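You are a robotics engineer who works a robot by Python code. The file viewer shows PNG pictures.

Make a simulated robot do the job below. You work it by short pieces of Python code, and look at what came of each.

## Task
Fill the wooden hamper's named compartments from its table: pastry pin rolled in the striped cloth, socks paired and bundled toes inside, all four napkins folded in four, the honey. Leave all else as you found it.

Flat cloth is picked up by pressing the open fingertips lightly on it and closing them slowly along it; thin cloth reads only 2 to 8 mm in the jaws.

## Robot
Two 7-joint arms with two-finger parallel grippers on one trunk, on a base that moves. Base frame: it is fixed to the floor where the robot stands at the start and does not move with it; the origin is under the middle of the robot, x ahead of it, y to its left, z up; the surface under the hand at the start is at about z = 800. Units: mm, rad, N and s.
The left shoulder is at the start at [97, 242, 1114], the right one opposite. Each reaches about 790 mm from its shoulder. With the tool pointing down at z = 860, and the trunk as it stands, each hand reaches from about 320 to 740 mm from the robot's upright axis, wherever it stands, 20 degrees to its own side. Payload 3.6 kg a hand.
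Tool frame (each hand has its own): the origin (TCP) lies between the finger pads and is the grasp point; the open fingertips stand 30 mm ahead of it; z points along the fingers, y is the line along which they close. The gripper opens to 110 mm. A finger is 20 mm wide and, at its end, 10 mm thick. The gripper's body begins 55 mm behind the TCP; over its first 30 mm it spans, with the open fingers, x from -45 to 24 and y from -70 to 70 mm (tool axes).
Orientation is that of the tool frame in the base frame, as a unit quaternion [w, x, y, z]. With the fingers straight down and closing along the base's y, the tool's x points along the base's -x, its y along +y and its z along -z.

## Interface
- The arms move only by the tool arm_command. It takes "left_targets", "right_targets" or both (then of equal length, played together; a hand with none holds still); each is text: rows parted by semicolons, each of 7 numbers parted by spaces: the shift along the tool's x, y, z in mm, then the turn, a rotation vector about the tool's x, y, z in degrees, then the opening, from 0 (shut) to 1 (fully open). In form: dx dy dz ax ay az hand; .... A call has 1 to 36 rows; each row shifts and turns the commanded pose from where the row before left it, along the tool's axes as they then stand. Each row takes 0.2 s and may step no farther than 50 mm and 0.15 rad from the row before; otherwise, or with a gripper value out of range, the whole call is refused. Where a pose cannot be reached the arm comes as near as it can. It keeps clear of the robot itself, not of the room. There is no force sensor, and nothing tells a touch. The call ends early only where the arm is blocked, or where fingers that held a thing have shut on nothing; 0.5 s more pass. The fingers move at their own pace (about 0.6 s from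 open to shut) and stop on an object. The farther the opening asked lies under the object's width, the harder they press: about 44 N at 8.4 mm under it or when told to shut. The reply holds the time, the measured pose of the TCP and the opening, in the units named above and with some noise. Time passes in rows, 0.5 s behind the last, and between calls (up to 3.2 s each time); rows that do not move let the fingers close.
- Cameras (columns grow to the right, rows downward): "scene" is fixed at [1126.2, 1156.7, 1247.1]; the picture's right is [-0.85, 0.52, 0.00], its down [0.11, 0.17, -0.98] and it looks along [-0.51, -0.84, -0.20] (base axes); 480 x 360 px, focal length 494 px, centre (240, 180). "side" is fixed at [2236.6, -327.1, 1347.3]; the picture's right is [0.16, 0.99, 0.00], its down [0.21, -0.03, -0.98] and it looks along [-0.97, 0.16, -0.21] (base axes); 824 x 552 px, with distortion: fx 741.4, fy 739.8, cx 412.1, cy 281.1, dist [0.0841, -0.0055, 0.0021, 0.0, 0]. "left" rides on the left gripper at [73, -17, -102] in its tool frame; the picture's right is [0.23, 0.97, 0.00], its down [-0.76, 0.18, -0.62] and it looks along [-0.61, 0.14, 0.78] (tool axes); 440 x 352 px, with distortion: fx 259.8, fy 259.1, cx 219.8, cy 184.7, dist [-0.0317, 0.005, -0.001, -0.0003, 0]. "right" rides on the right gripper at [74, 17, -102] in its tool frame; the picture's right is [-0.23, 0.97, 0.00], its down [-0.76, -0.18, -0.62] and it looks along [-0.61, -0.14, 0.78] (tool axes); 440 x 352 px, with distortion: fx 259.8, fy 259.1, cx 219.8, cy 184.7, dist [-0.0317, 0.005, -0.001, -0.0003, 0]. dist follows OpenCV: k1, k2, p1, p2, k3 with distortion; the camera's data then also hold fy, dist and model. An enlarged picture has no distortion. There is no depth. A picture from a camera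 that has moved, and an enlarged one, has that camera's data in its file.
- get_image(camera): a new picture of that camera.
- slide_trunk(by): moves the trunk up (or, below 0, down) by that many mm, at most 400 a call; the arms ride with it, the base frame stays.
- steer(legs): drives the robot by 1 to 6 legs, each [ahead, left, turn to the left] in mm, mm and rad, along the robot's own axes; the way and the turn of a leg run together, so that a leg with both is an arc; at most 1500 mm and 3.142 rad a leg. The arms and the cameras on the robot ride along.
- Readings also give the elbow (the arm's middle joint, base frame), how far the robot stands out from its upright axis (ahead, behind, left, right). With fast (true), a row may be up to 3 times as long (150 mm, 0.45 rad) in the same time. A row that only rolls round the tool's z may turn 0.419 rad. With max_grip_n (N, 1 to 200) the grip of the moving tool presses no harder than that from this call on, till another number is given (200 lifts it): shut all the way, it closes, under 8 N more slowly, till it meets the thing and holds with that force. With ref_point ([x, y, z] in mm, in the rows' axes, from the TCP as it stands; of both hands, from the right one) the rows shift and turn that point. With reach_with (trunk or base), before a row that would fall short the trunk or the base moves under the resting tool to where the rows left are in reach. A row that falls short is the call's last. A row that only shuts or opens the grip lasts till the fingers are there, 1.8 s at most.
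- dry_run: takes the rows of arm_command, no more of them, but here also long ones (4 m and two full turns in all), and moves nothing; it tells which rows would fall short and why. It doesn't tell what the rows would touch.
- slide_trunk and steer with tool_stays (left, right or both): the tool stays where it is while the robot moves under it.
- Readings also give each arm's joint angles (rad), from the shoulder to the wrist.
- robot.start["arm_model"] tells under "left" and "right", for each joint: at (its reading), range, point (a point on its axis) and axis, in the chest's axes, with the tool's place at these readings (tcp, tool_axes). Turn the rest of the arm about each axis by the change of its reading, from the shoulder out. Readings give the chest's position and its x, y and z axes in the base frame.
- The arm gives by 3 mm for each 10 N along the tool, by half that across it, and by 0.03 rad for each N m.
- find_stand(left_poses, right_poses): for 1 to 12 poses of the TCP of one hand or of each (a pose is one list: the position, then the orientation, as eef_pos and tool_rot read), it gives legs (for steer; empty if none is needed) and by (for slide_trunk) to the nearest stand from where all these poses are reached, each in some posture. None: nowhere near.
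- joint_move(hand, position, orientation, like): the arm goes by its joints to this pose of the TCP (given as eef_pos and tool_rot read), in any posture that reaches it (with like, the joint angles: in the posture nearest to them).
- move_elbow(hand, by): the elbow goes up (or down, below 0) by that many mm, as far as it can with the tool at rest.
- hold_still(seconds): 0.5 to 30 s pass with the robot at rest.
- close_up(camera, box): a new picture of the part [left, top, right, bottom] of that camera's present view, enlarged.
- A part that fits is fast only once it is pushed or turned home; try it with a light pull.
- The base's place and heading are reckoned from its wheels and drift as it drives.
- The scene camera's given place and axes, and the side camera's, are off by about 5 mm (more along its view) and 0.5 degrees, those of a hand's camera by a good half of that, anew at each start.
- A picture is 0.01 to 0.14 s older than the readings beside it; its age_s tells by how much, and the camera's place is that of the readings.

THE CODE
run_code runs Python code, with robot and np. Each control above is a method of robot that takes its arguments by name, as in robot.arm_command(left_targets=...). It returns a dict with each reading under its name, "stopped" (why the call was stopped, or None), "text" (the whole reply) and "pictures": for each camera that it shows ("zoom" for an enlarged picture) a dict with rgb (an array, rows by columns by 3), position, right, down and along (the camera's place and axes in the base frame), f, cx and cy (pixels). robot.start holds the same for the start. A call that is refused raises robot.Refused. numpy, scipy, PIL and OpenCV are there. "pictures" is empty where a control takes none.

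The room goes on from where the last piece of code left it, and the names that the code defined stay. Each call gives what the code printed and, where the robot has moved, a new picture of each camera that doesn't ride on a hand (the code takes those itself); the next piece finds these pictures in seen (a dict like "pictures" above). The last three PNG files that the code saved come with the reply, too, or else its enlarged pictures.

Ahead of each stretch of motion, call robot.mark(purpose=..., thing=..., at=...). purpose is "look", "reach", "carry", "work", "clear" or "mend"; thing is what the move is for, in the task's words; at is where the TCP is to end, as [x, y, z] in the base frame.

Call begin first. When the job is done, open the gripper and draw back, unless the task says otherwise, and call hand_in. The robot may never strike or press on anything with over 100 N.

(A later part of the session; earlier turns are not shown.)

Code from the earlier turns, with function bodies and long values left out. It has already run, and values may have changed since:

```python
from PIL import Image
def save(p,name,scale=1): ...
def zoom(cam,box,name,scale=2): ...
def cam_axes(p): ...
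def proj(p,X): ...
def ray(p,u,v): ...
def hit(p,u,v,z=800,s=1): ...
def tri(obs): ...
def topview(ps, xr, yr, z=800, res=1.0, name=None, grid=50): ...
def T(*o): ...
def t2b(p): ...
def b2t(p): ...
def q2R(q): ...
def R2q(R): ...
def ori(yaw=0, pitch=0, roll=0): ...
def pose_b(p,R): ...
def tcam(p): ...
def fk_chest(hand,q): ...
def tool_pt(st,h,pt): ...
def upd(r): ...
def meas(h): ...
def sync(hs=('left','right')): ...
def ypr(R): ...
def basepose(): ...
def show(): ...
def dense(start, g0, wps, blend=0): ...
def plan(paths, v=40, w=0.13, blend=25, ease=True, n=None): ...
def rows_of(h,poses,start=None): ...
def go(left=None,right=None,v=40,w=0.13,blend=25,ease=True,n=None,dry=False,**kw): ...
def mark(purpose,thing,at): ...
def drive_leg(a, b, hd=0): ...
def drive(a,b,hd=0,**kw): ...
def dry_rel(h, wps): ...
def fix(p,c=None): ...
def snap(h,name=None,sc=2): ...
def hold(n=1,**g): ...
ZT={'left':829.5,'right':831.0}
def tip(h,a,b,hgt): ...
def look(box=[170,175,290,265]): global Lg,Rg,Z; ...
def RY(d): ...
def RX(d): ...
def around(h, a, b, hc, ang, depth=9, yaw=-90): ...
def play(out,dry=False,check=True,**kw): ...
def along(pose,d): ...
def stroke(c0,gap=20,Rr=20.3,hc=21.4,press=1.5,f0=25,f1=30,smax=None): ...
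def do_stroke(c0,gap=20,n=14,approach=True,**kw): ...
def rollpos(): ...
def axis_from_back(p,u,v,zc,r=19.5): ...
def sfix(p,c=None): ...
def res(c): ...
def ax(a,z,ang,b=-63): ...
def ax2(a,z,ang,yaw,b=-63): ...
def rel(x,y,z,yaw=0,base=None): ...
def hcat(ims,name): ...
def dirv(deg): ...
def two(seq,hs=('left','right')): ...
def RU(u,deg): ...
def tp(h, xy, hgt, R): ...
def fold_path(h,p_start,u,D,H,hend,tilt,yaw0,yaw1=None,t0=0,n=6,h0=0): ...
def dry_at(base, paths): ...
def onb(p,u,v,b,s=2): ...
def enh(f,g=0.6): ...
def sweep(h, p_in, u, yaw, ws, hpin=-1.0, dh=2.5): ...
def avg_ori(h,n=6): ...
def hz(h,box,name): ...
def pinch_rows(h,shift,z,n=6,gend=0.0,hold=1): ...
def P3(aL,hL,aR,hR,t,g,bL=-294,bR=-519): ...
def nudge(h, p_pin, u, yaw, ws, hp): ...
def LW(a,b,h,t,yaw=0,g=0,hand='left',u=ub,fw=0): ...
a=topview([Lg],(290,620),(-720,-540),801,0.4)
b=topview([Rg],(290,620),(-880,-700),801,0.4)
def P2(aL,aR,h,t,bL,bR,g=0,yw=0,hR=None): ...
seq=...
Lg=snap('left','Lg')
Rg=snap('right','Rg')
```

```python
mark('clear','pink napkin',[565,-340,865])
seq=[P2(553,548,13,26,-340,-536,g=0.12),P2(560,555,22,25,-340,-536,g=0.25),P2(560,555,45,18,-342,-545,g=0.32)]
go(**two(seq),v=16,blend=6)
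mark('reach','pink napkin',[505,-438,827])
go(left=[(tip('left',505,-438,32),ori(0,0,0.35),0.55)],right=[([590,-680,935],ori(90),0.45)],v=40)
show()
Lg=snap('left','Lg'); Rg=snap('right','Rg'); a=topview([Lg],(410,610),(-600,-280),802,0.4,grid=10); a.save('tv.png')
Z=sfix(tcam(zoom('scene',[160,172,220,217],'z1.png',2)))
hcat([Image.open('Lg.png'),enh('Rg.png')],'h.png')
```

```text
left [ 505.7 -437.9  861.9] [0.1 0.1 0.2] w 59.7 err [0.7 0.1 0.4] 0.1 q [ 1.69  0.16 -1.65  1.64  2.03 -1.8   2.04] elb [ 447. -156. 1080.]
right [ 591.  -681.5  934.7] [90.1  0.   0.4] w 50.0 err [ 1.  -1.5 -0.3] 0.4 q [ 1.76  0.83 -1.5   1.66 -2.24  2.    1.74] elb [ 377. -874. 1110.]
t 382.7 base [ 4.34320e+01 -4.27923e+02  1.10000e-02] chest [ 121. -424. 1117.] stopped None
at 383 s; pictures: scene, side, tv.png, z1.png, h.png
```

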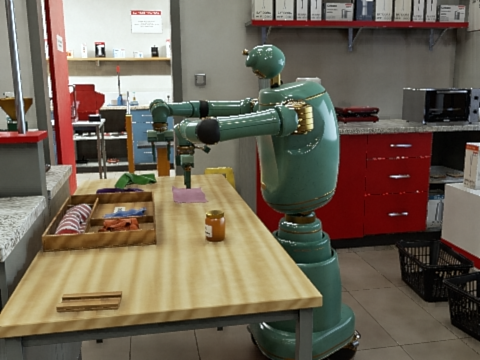

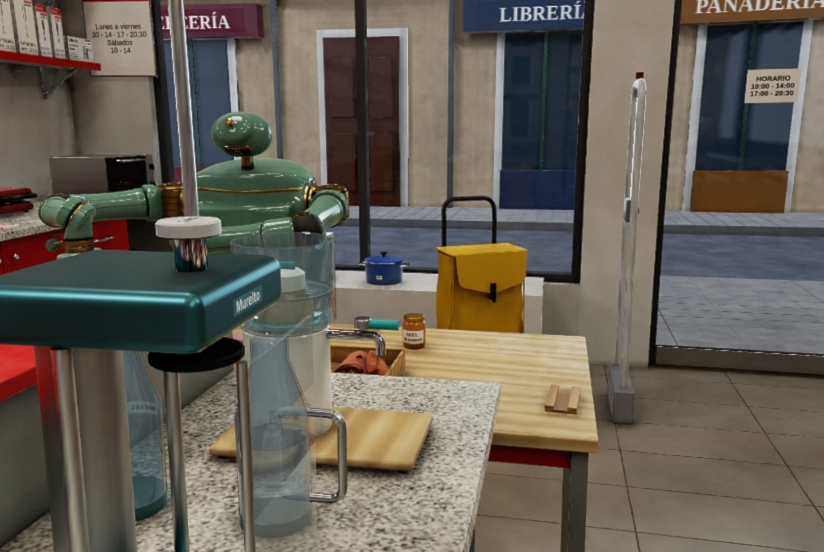

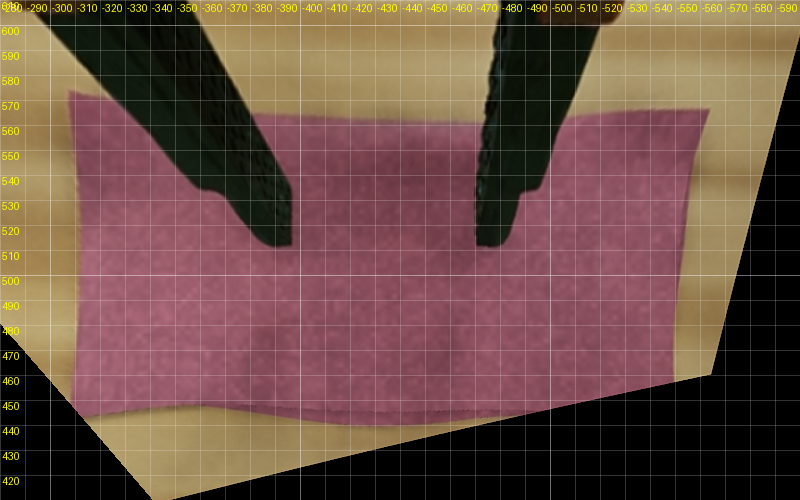

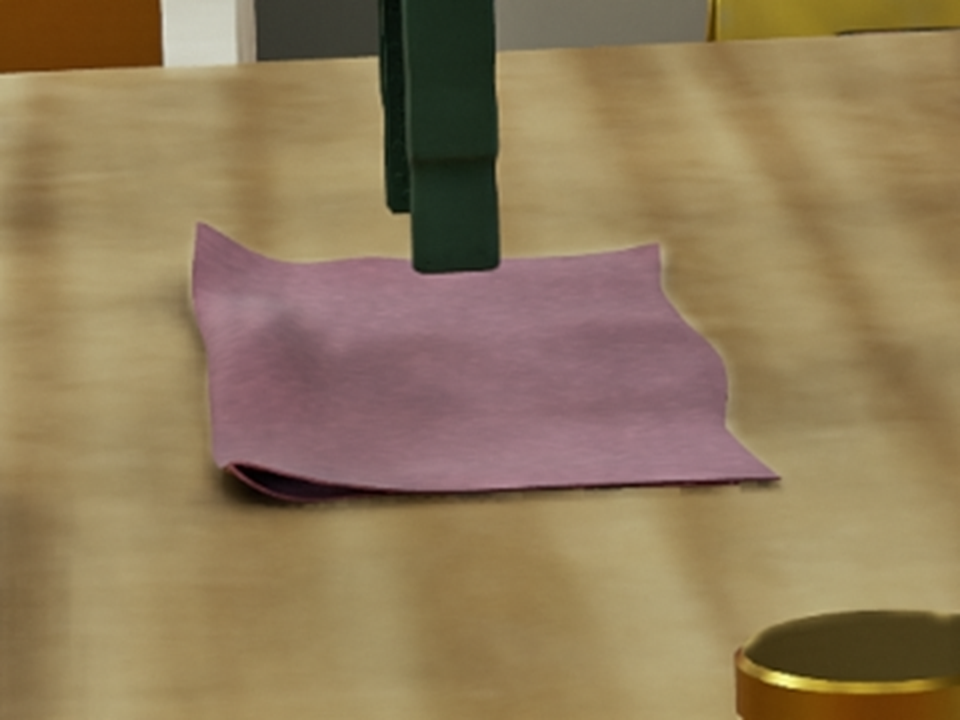

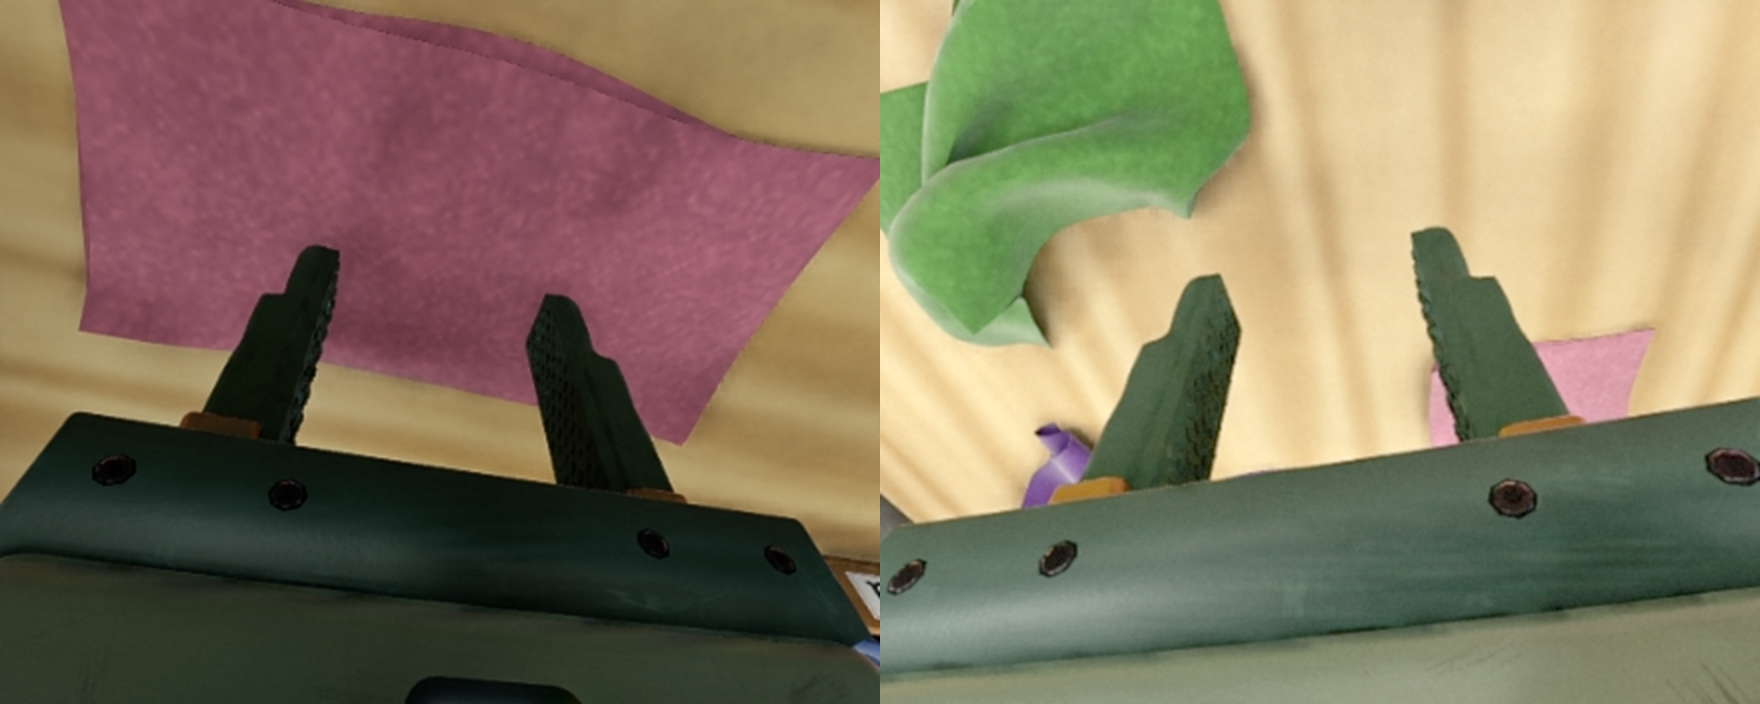

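```python
go(left=[(tip('left',504,-432,8),ori(-0.5,0,0.45),None),(tip('left',504,-432,-3.6),None,None)],v=20,blend=3)
show()
mark('work','pink napkin',[504,-432,826])
play({'left':pinch_rows('left',(0,0),ZT['left']-3.6,n=11)})
show()
Lg=snap('left','Lg')
Z=sfix(tcam(zoom('scene',[165,175,215,212],'z1.png',2)))
hcat([enh('Lg.png',0.8),enh('z1.png',0.8)],'h.png')
```

```text
left [ 504.9 -432.3  830.4] [-0.5  0.3  0.5] w 59.7 err [ 0.9 -0.3  4.5] 0.3 q [ 1.61  0.18 -1.66  1.63  1.94 -1.78  2.  ] elb [ 443. -153. 1056.]
right [ 590.4 -681.2  935.1] [90.1  0.   0.4] w 50.0 err [ 0.4 -1.2  0.1] 0.4 q [ 1.76  0.83 -1.5   1.66 -2.24  2.    1.74] elb [ 377. -874. 1110.]
t 383.8 base [ 4.34320e+01 -4.27923e+02  1.10000e-02] chest [ 120. -424. 1118.] stopped None
left [ 504.8 -432.7  830.4] [-0.5  0.3  0.3] w 2.7 err [ 0.8 -0.7  4.6] 0.3 q [ 1.61  0.18 -1.66  1.63  1.93 -1.77  2.  ] elb [ 444. -152. 1056.]
right [ 590.6 -681.4  934.9] [90.1  0.   0.4] w 50.0 err [ 0.6 -1.4 -0.1] 0.4 q [ 1.76  0.83 -1.5   1.66 -2.24  2.    1.74] elb [ 377. -874. 1110.]
t 387.2 base [ 4.34320e+01 -4.27923e+02  1.10000e-02] chest [ 120. -424. 1117.] stopped None
at 387 s; pictures: scene, side, Lg.png, z1.png, h.png
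```

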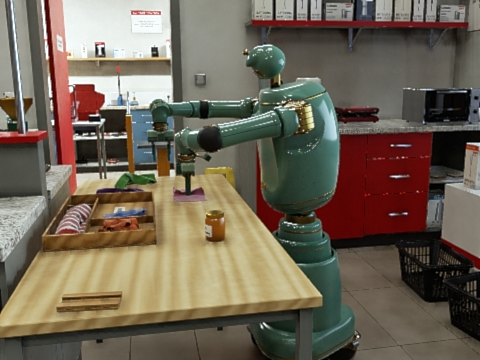

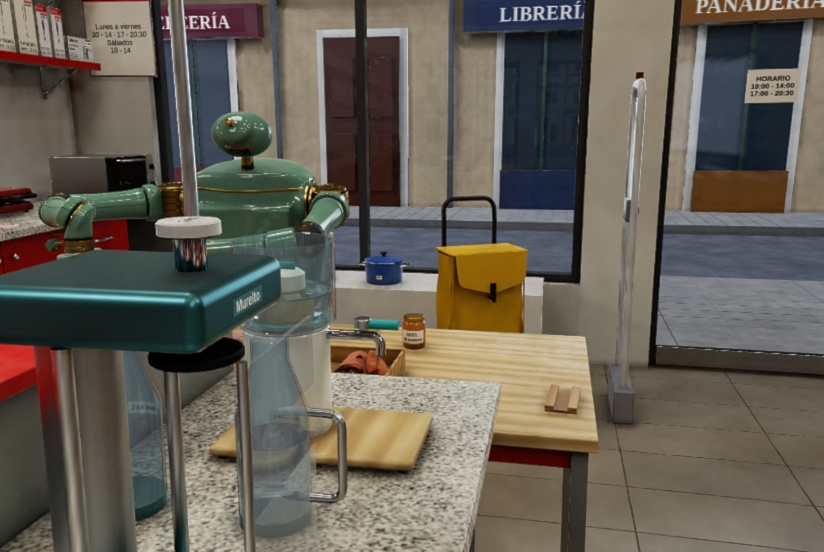

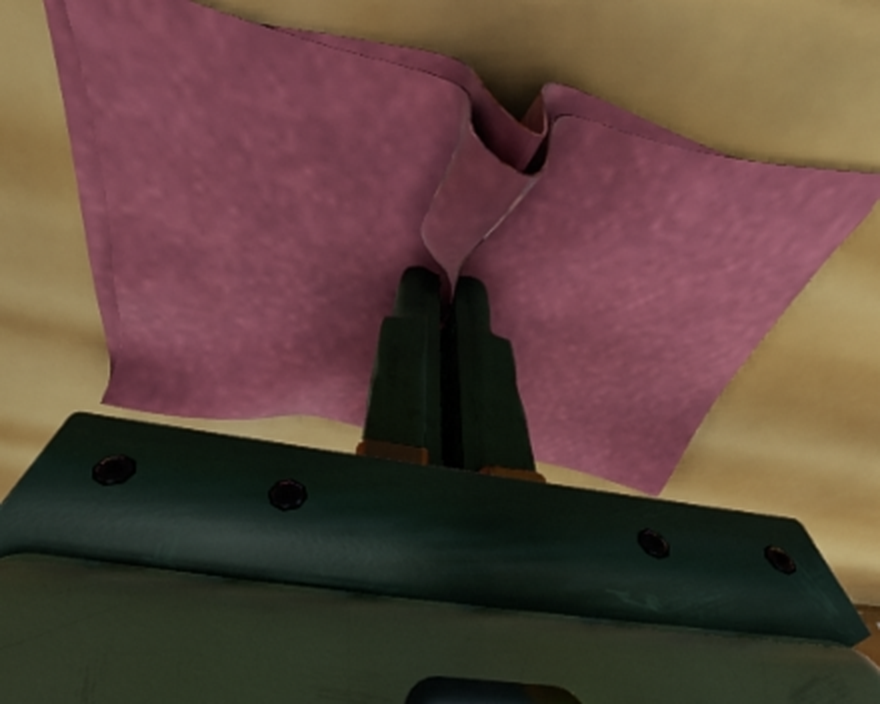

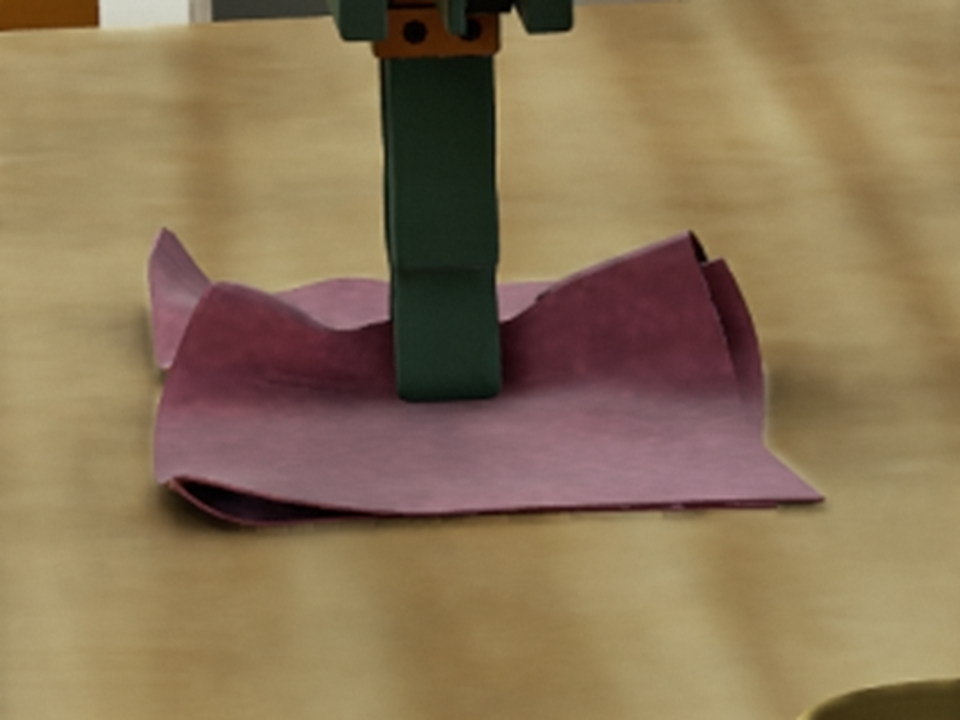

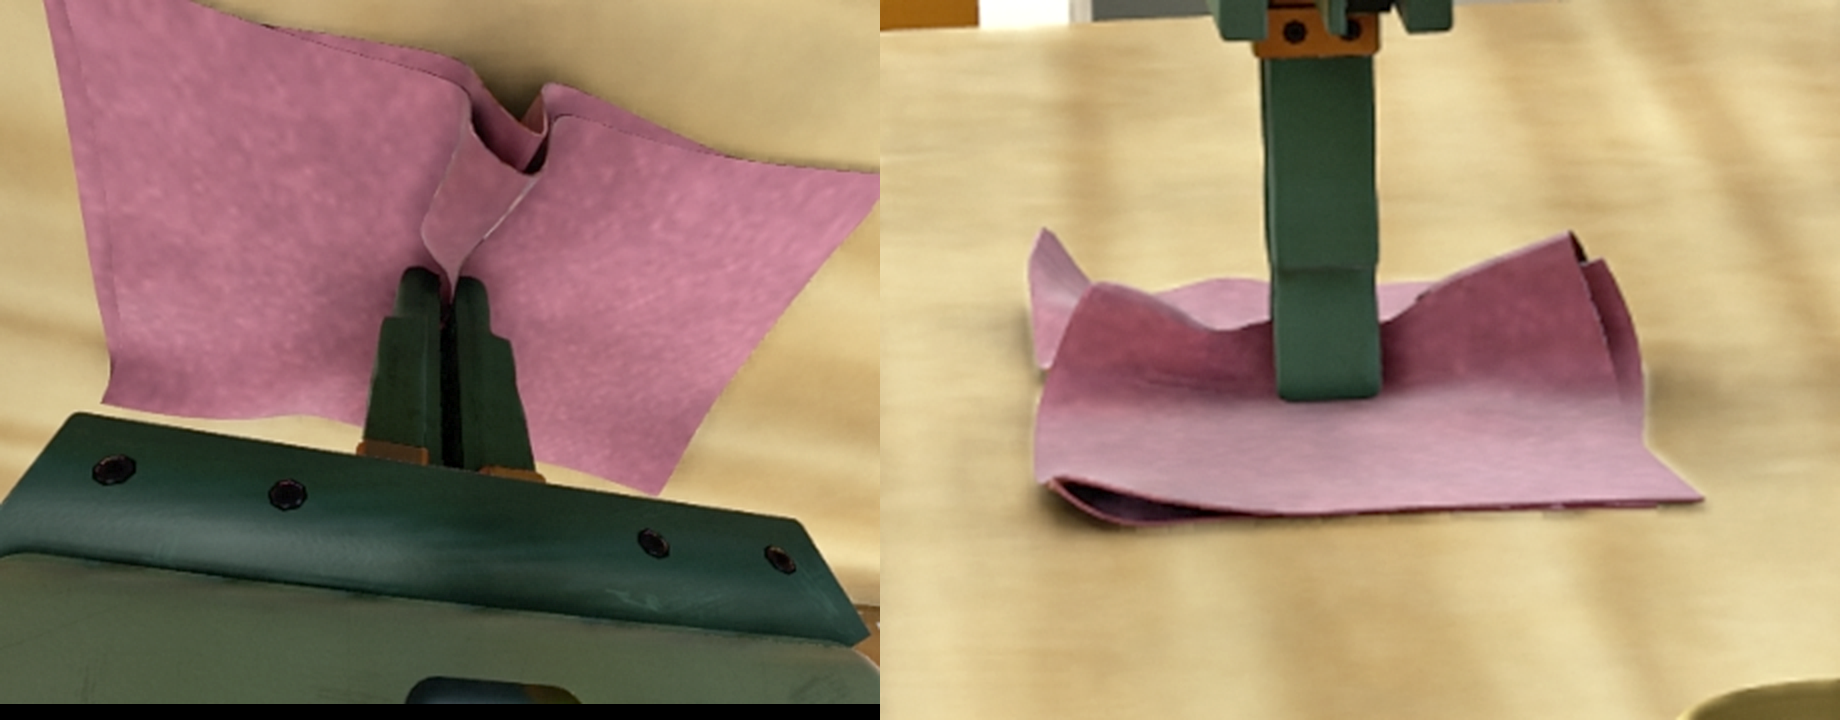

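```python
mark('carry','pink napkin',[732,-94,862])
go(left=[LW(504,-432,60,0,0)],v=22)
Z=sfix(tcam(zoom('scene',[155,160,225,212],'z0.png',2)))
show()
enh('z0.png',0.8).save('e1.png')
```

```text
left [ 505.  -431.8  890.1] [ 0.2  0.2 -0.2] w 2.7 err [1.  0.2 0.6] 0.3 q [ 1.75  0.19 -1.62  1.68  2.09 -1.83  2.05] elb [ 448. -147. 1098.]
right [ 591.  -681.2  934.7] [90.1  0.   0.4] w 50.0 err [ 1.  -1.2 -0.3] 0.4 q [ 1.76  0.83 -1.5   1.66 -2.24  2.    1.74] elb [ 377. -874. 1110.]
t 388.6 base [ 4.34320e+01 -4.27923e+02  1.10000e-02] chest [ 121. -424. 1117.] stopped None
at 389 s; pictures: scene, side, z0.png, e1.png
```

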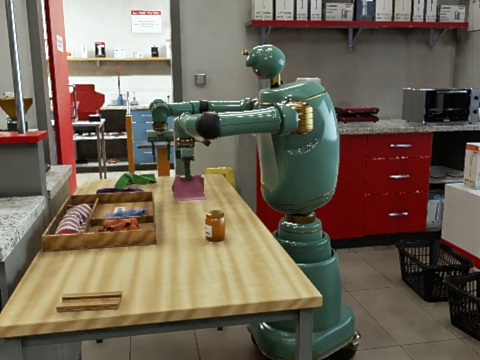

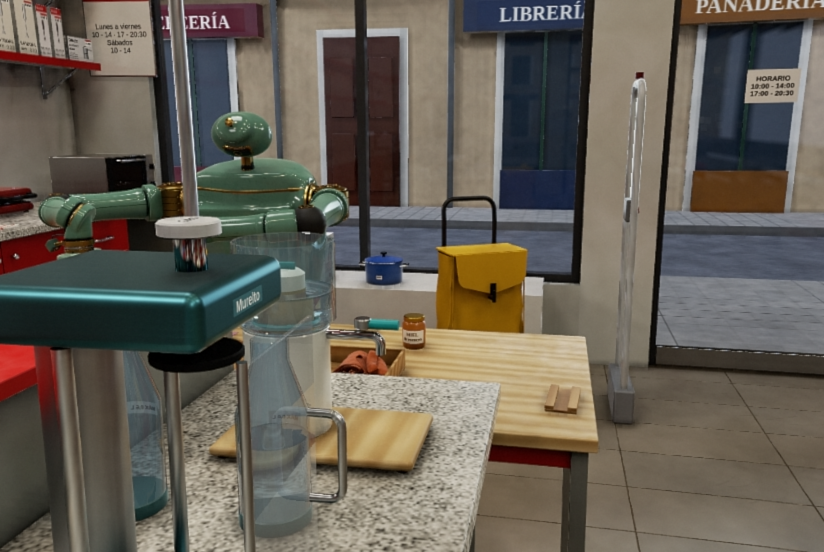

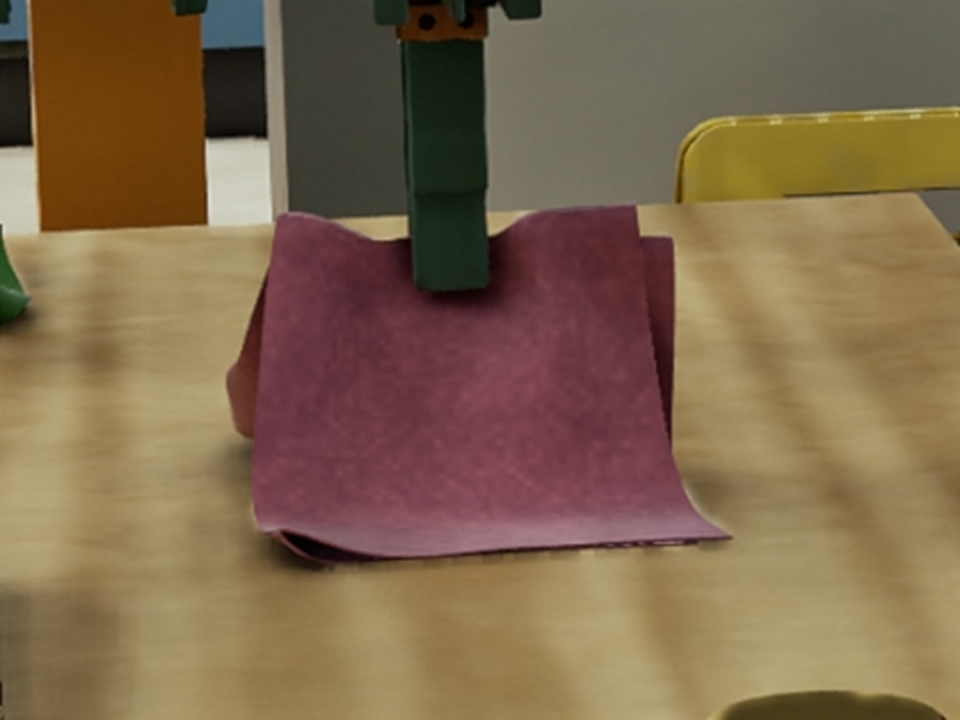

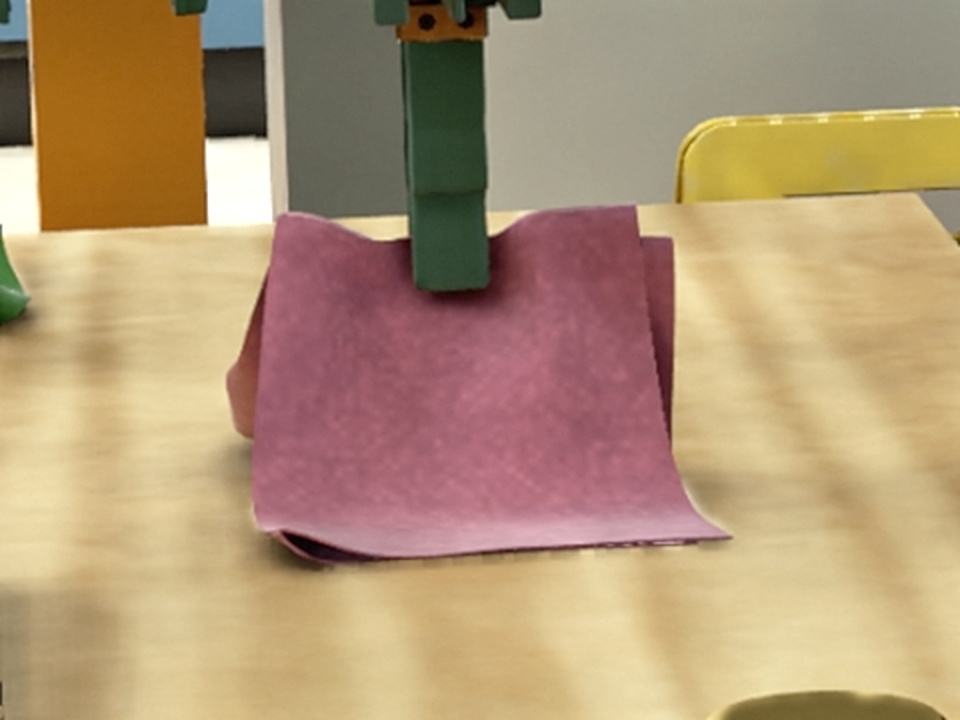

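```python
carry=[LW(530,-420,165,0,0),LW(680,-335,172,0),LW(733,-300,140,2,fw=-2)]
lay=[LW(735,-285,114,3,fw=-3),LW(735,-240,97,5,fw=-4),LW(735,-186,93,9,fw=-6),LW(735,-102,34,20,fw=-9)]
print(go(left=carry+lay,dry=True))
go(left=carry,v=36,blend=30)
Z0=sfix(tcam(zoom('scene',[90,150,190,225],'z0.png',2)))
go(left=lay,v=22,blend=15)
show()
Lg=snap('left','Lg')
Z=sfix(tcam(zoom('scene',[85,170,175,238],'z1.png',2)))
hcat([Image.open('z0.png'),Image.open('z1.png')],'h.png'); enh('Lg.png',0.8).save('e1.png')
```

```text
17 rows: every row is in reach
True
left [730.3 -91.  861.8] [  0.1   9.2 -20. ] w 2.7 err [-0.3  0.7  0.5] 0.3 q [ 1.54  0.53 -1.16  0.62  2.07 -1.66  0.47] elb [ 412.  -44. 1054.]
right [ 591.1 -681.2  934.6] [90.1  0.   0.4] w 50.0 err [ 1.1 -1.2 -0.4] 0.4 q [ 1.76  0.83 -1.5   1.66 -2.24  2.    1.74] elb [ 377. -874. 1110.]
t 395.2 base [ 4.34320e+01 -4.27923e+02  1.10000e-02] chest [ 121. -424. 1117.] stopped None
at 395 s; pictures: scene, side, z1.png, h.png, e1.png
```

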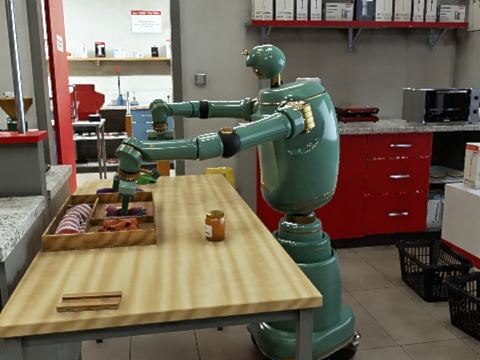

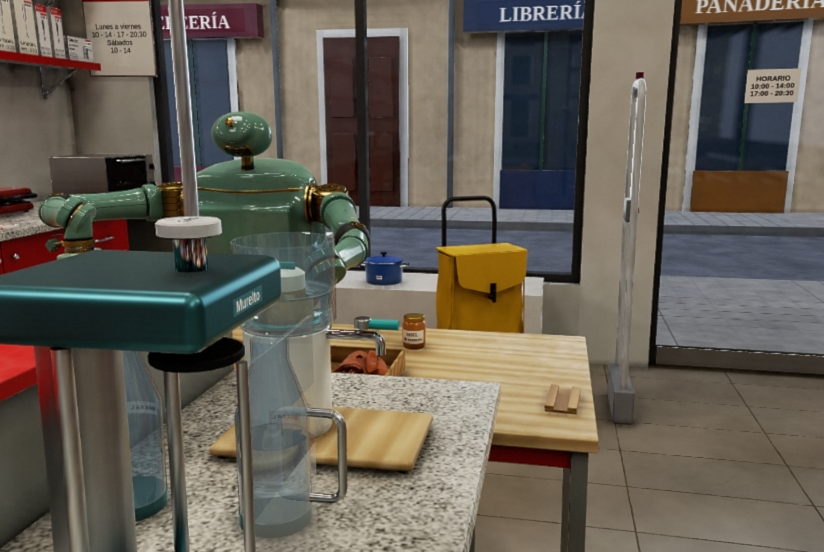

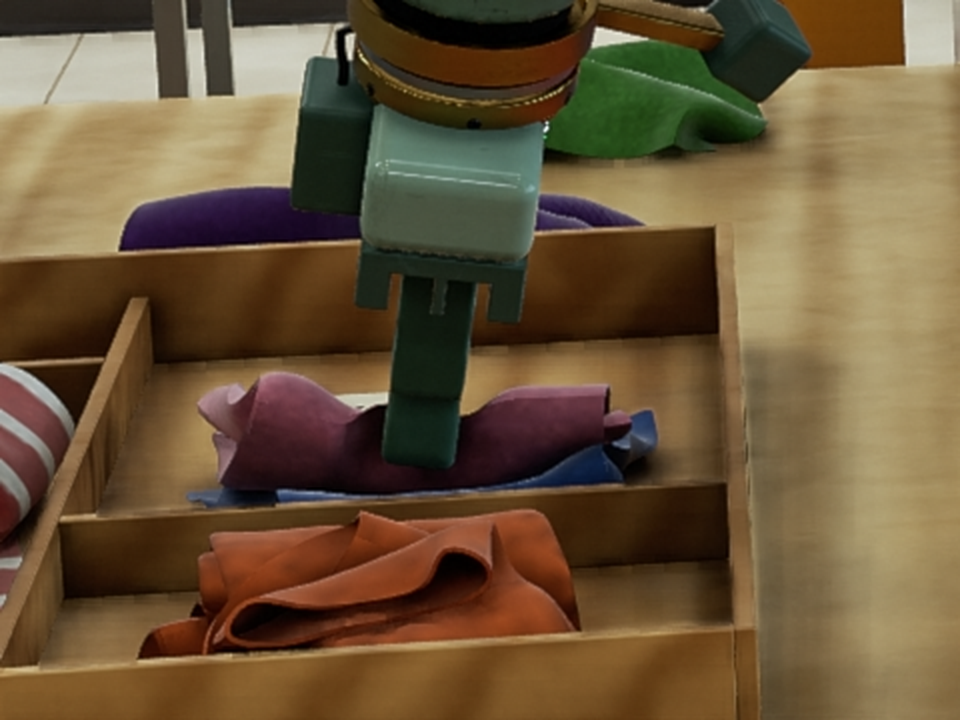

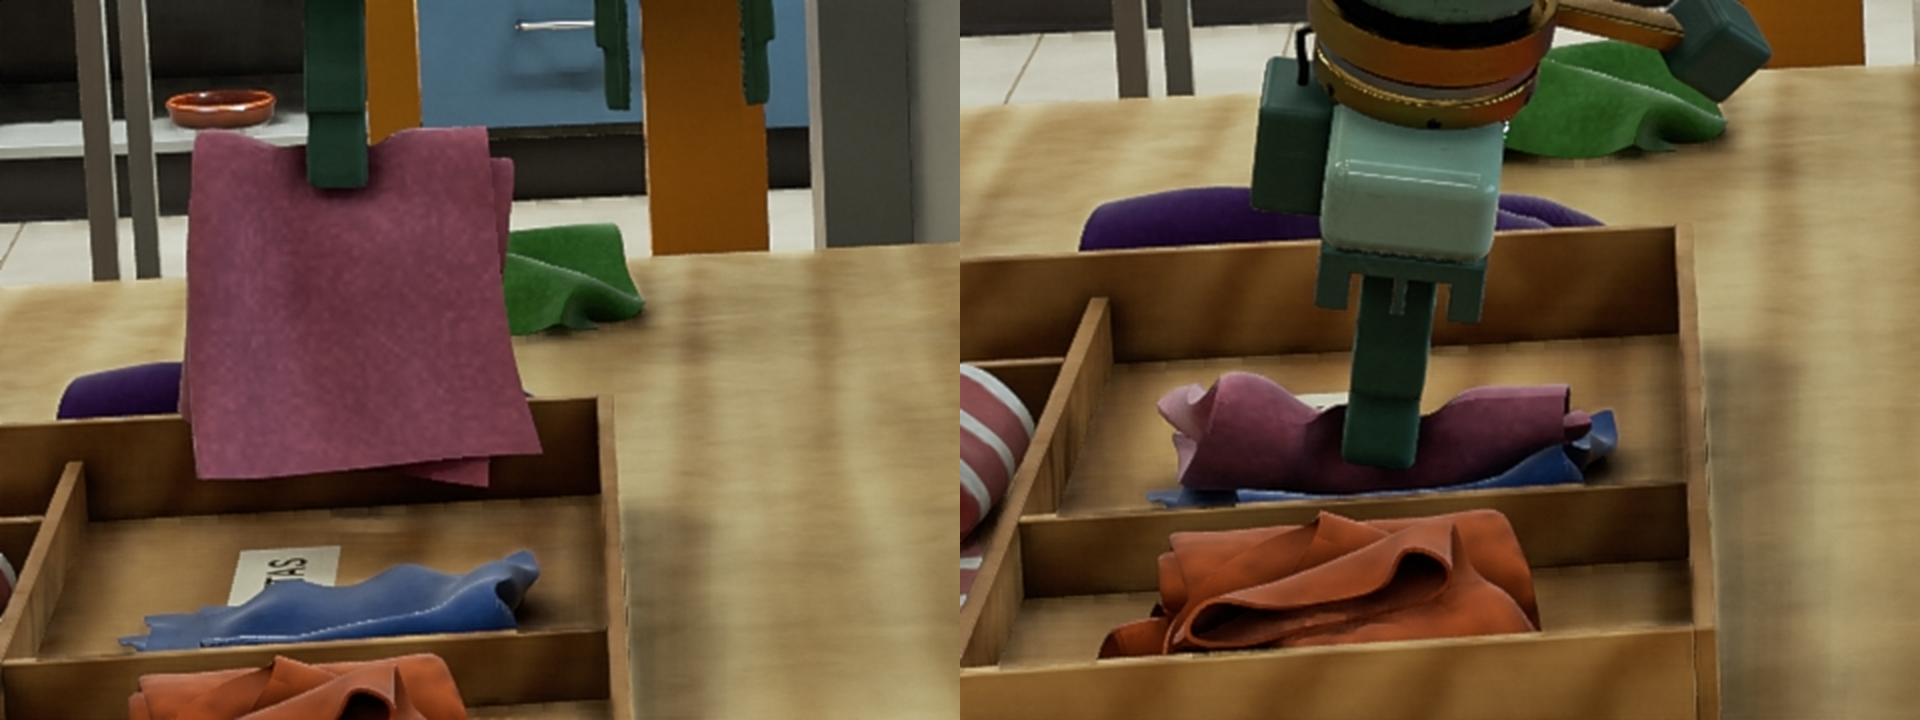

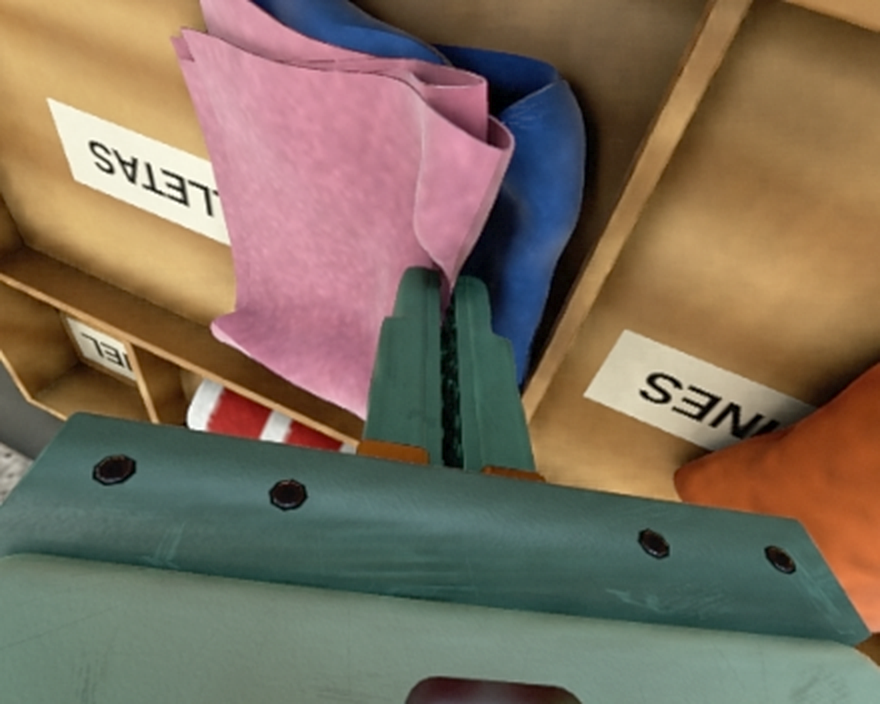

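```python
mark('clear','pink napkin',[690,-200,945])
go(left=[LW(735,-100,36,20,g=0.12,fw=-9),LW(735,-93,46,20,g=0.25,fw=-9),LW(725,-98,80,12,g=0.3,fw=-7),LW(680,-205,118,0,g=0.4,fw=0)],v=24,blend=8)
show()
Lg=snap('left','Lg')
Z=sfix(tcam(zoom('scene',[95,190,160,238],'z1.png',2)))
a=topview([Lg],(630,870),(-370,-30),822,0.4); a.save('tv.png')
hcat([enh('Lg.png',0.8),enh('tv.png',0.8)],'h.png'); enh('z1.png',0.7).save('e1.png')
```

```text
left [ 680.  -204.3  948.2] [-0.1  0.2  0.2] w 44.6 err [-0.   0.7  0.7] 0.3 q [ 1.78  0.47 -1.46  1.09  2.19 -2.04  1.29] elb [ 427.  -64. 1115.]
right [ 590.6 -681.7  934.9] [90.1  0.   0.4] w 50.0 err [ 0.6 -1.7 -0.1] 0.4 q [ 1.76  0.83 -1.5   1.66 -2.24  2.    1.74] elb [ 376. -874. 1110.]
t 397.6 base [ 4.34320e+01 -4.27923e+02  1.10000e-02] chest [ 121. -424. 1118.] stopped None
at 398 s; pictures: scene, side, tv.png, h.png, e1.png
```

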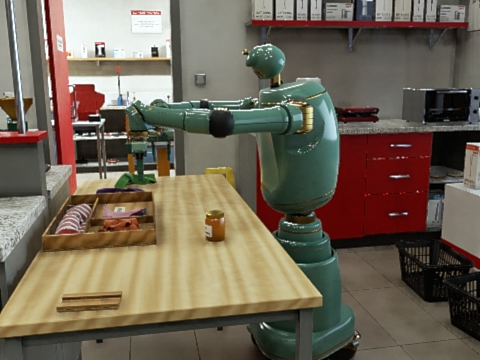

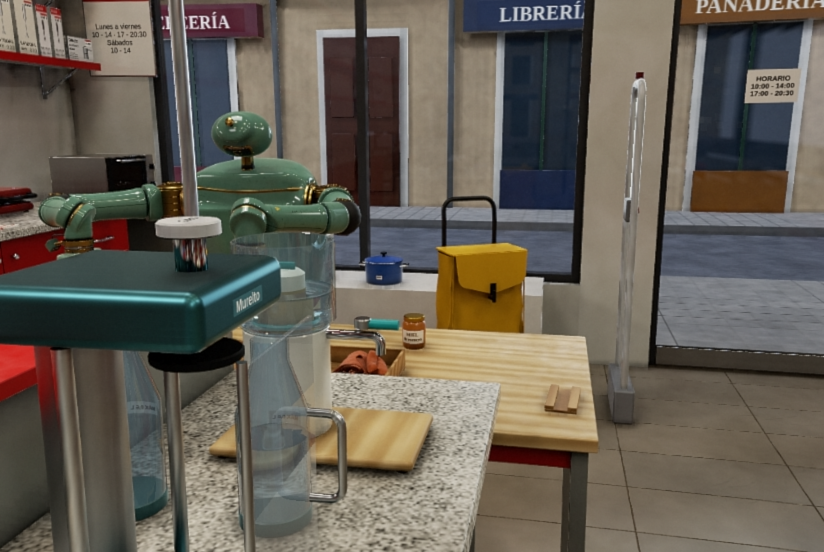

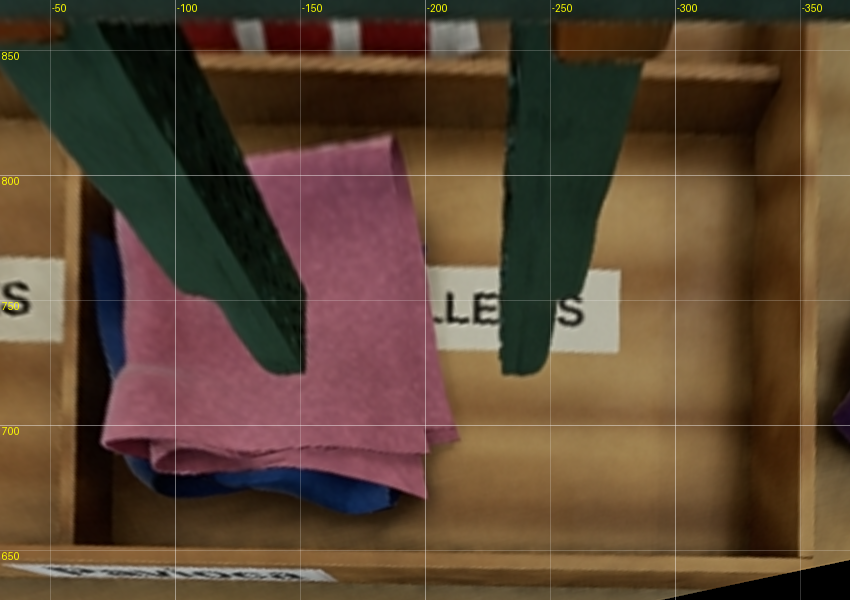

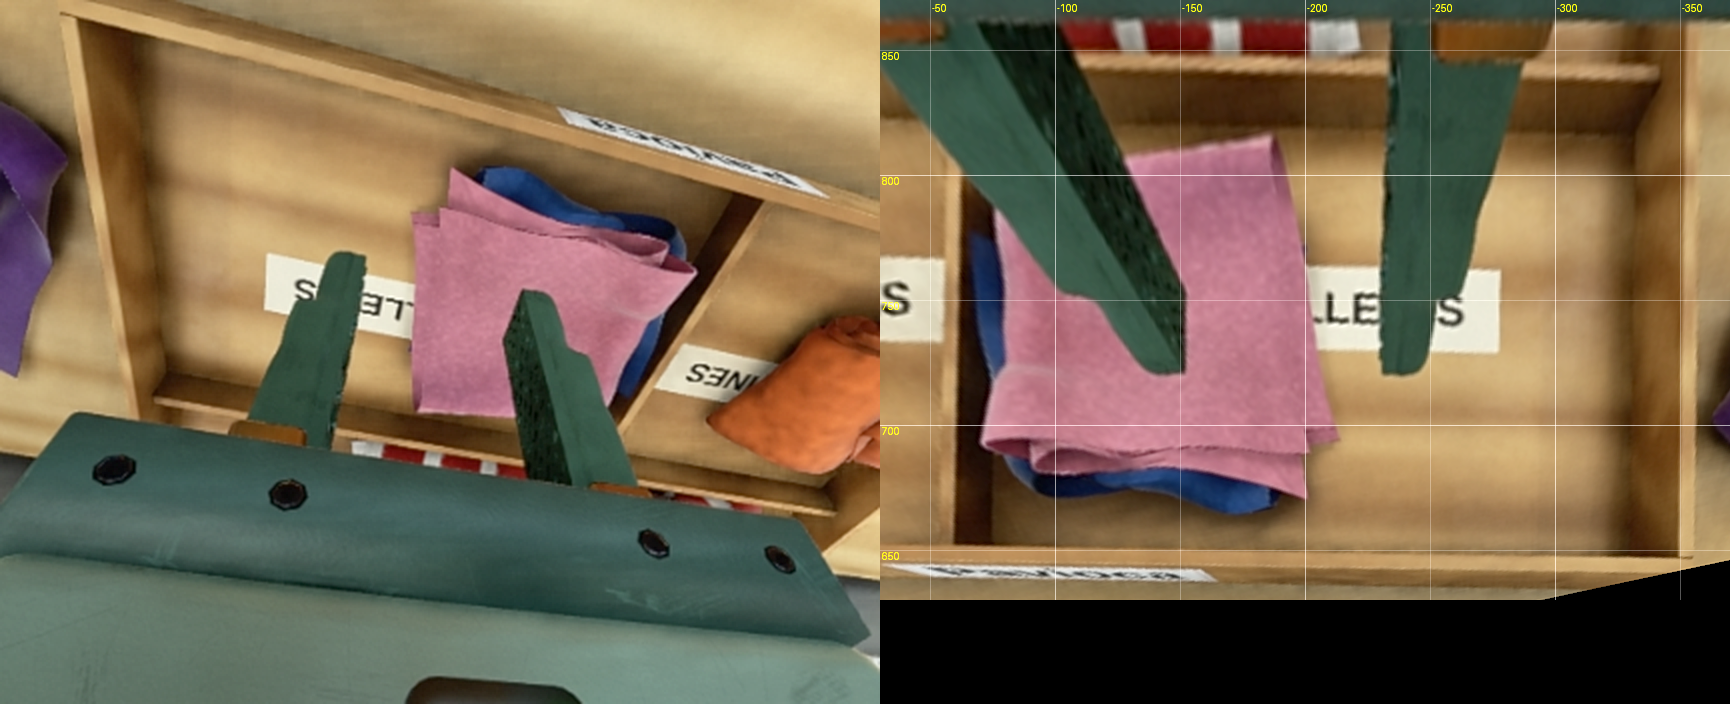

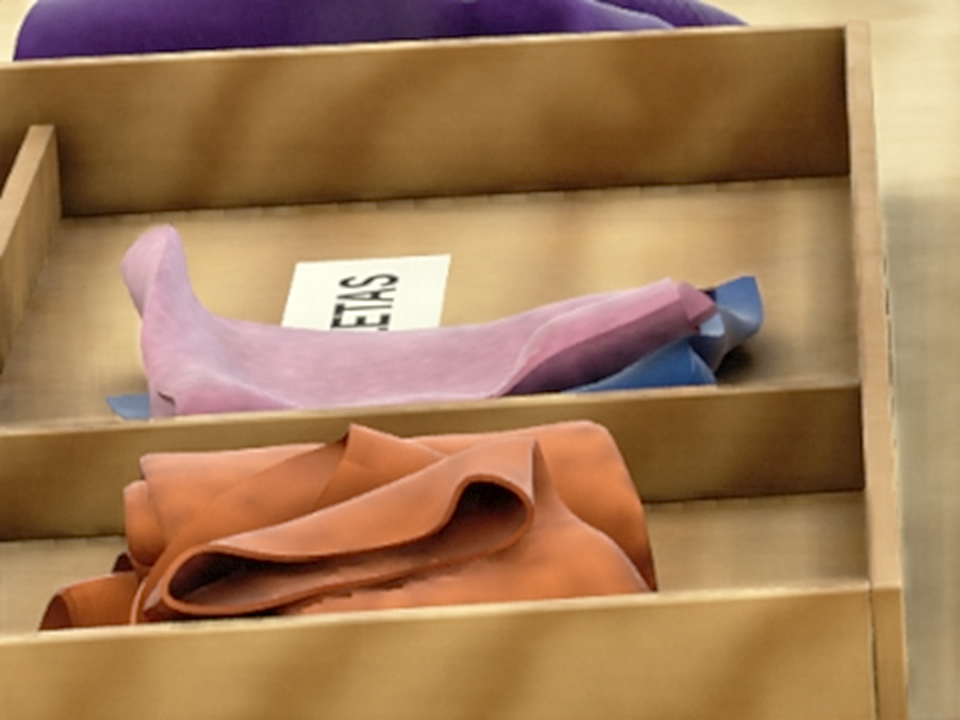

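```python
mark('reach','purple napkin',[664,-462,828])
go(left=[(tip('left',660,-462,55),ori(8,0,0.3),0.36)],v=42)
show()
Lg=snap('left','Lg'); Rg=snap('right','Rg')
a=topview([Lg],(600,880),(-600,-350),802,0.35,grid=10); a.save('tv.png')
hcat([enh('Lg.png'),enh('tv.png')],'h.png')
```

```text
left [ 660.5 -461.3  885.5] [8.  0.2 0.3] w 38.6 err [0.5 0.7 1. ] 0.2 q [ 1.7  -0.25 -1.52  0.54  2.05 -1.86  1.5 ] elb [ 432. -283. 1089.]
right [ 590.7 -681.8  934.8] [90.1  0.   0.4] w 50.0 err [ 0.7 -1.8 -0.2] 0.4 q [ 1.76  0.83 -1.5   1.66 -2.24  2.    1.74] elb [ 376. -874. 1110.]
t 399.7 base [ 4.33980e+01 -4.27829e+02  1.10000e-02] chest [ 121. -424. 1118.] stopped None
at 400 s; pictures: scene, side, Rg.png, tv.png, h.png
```

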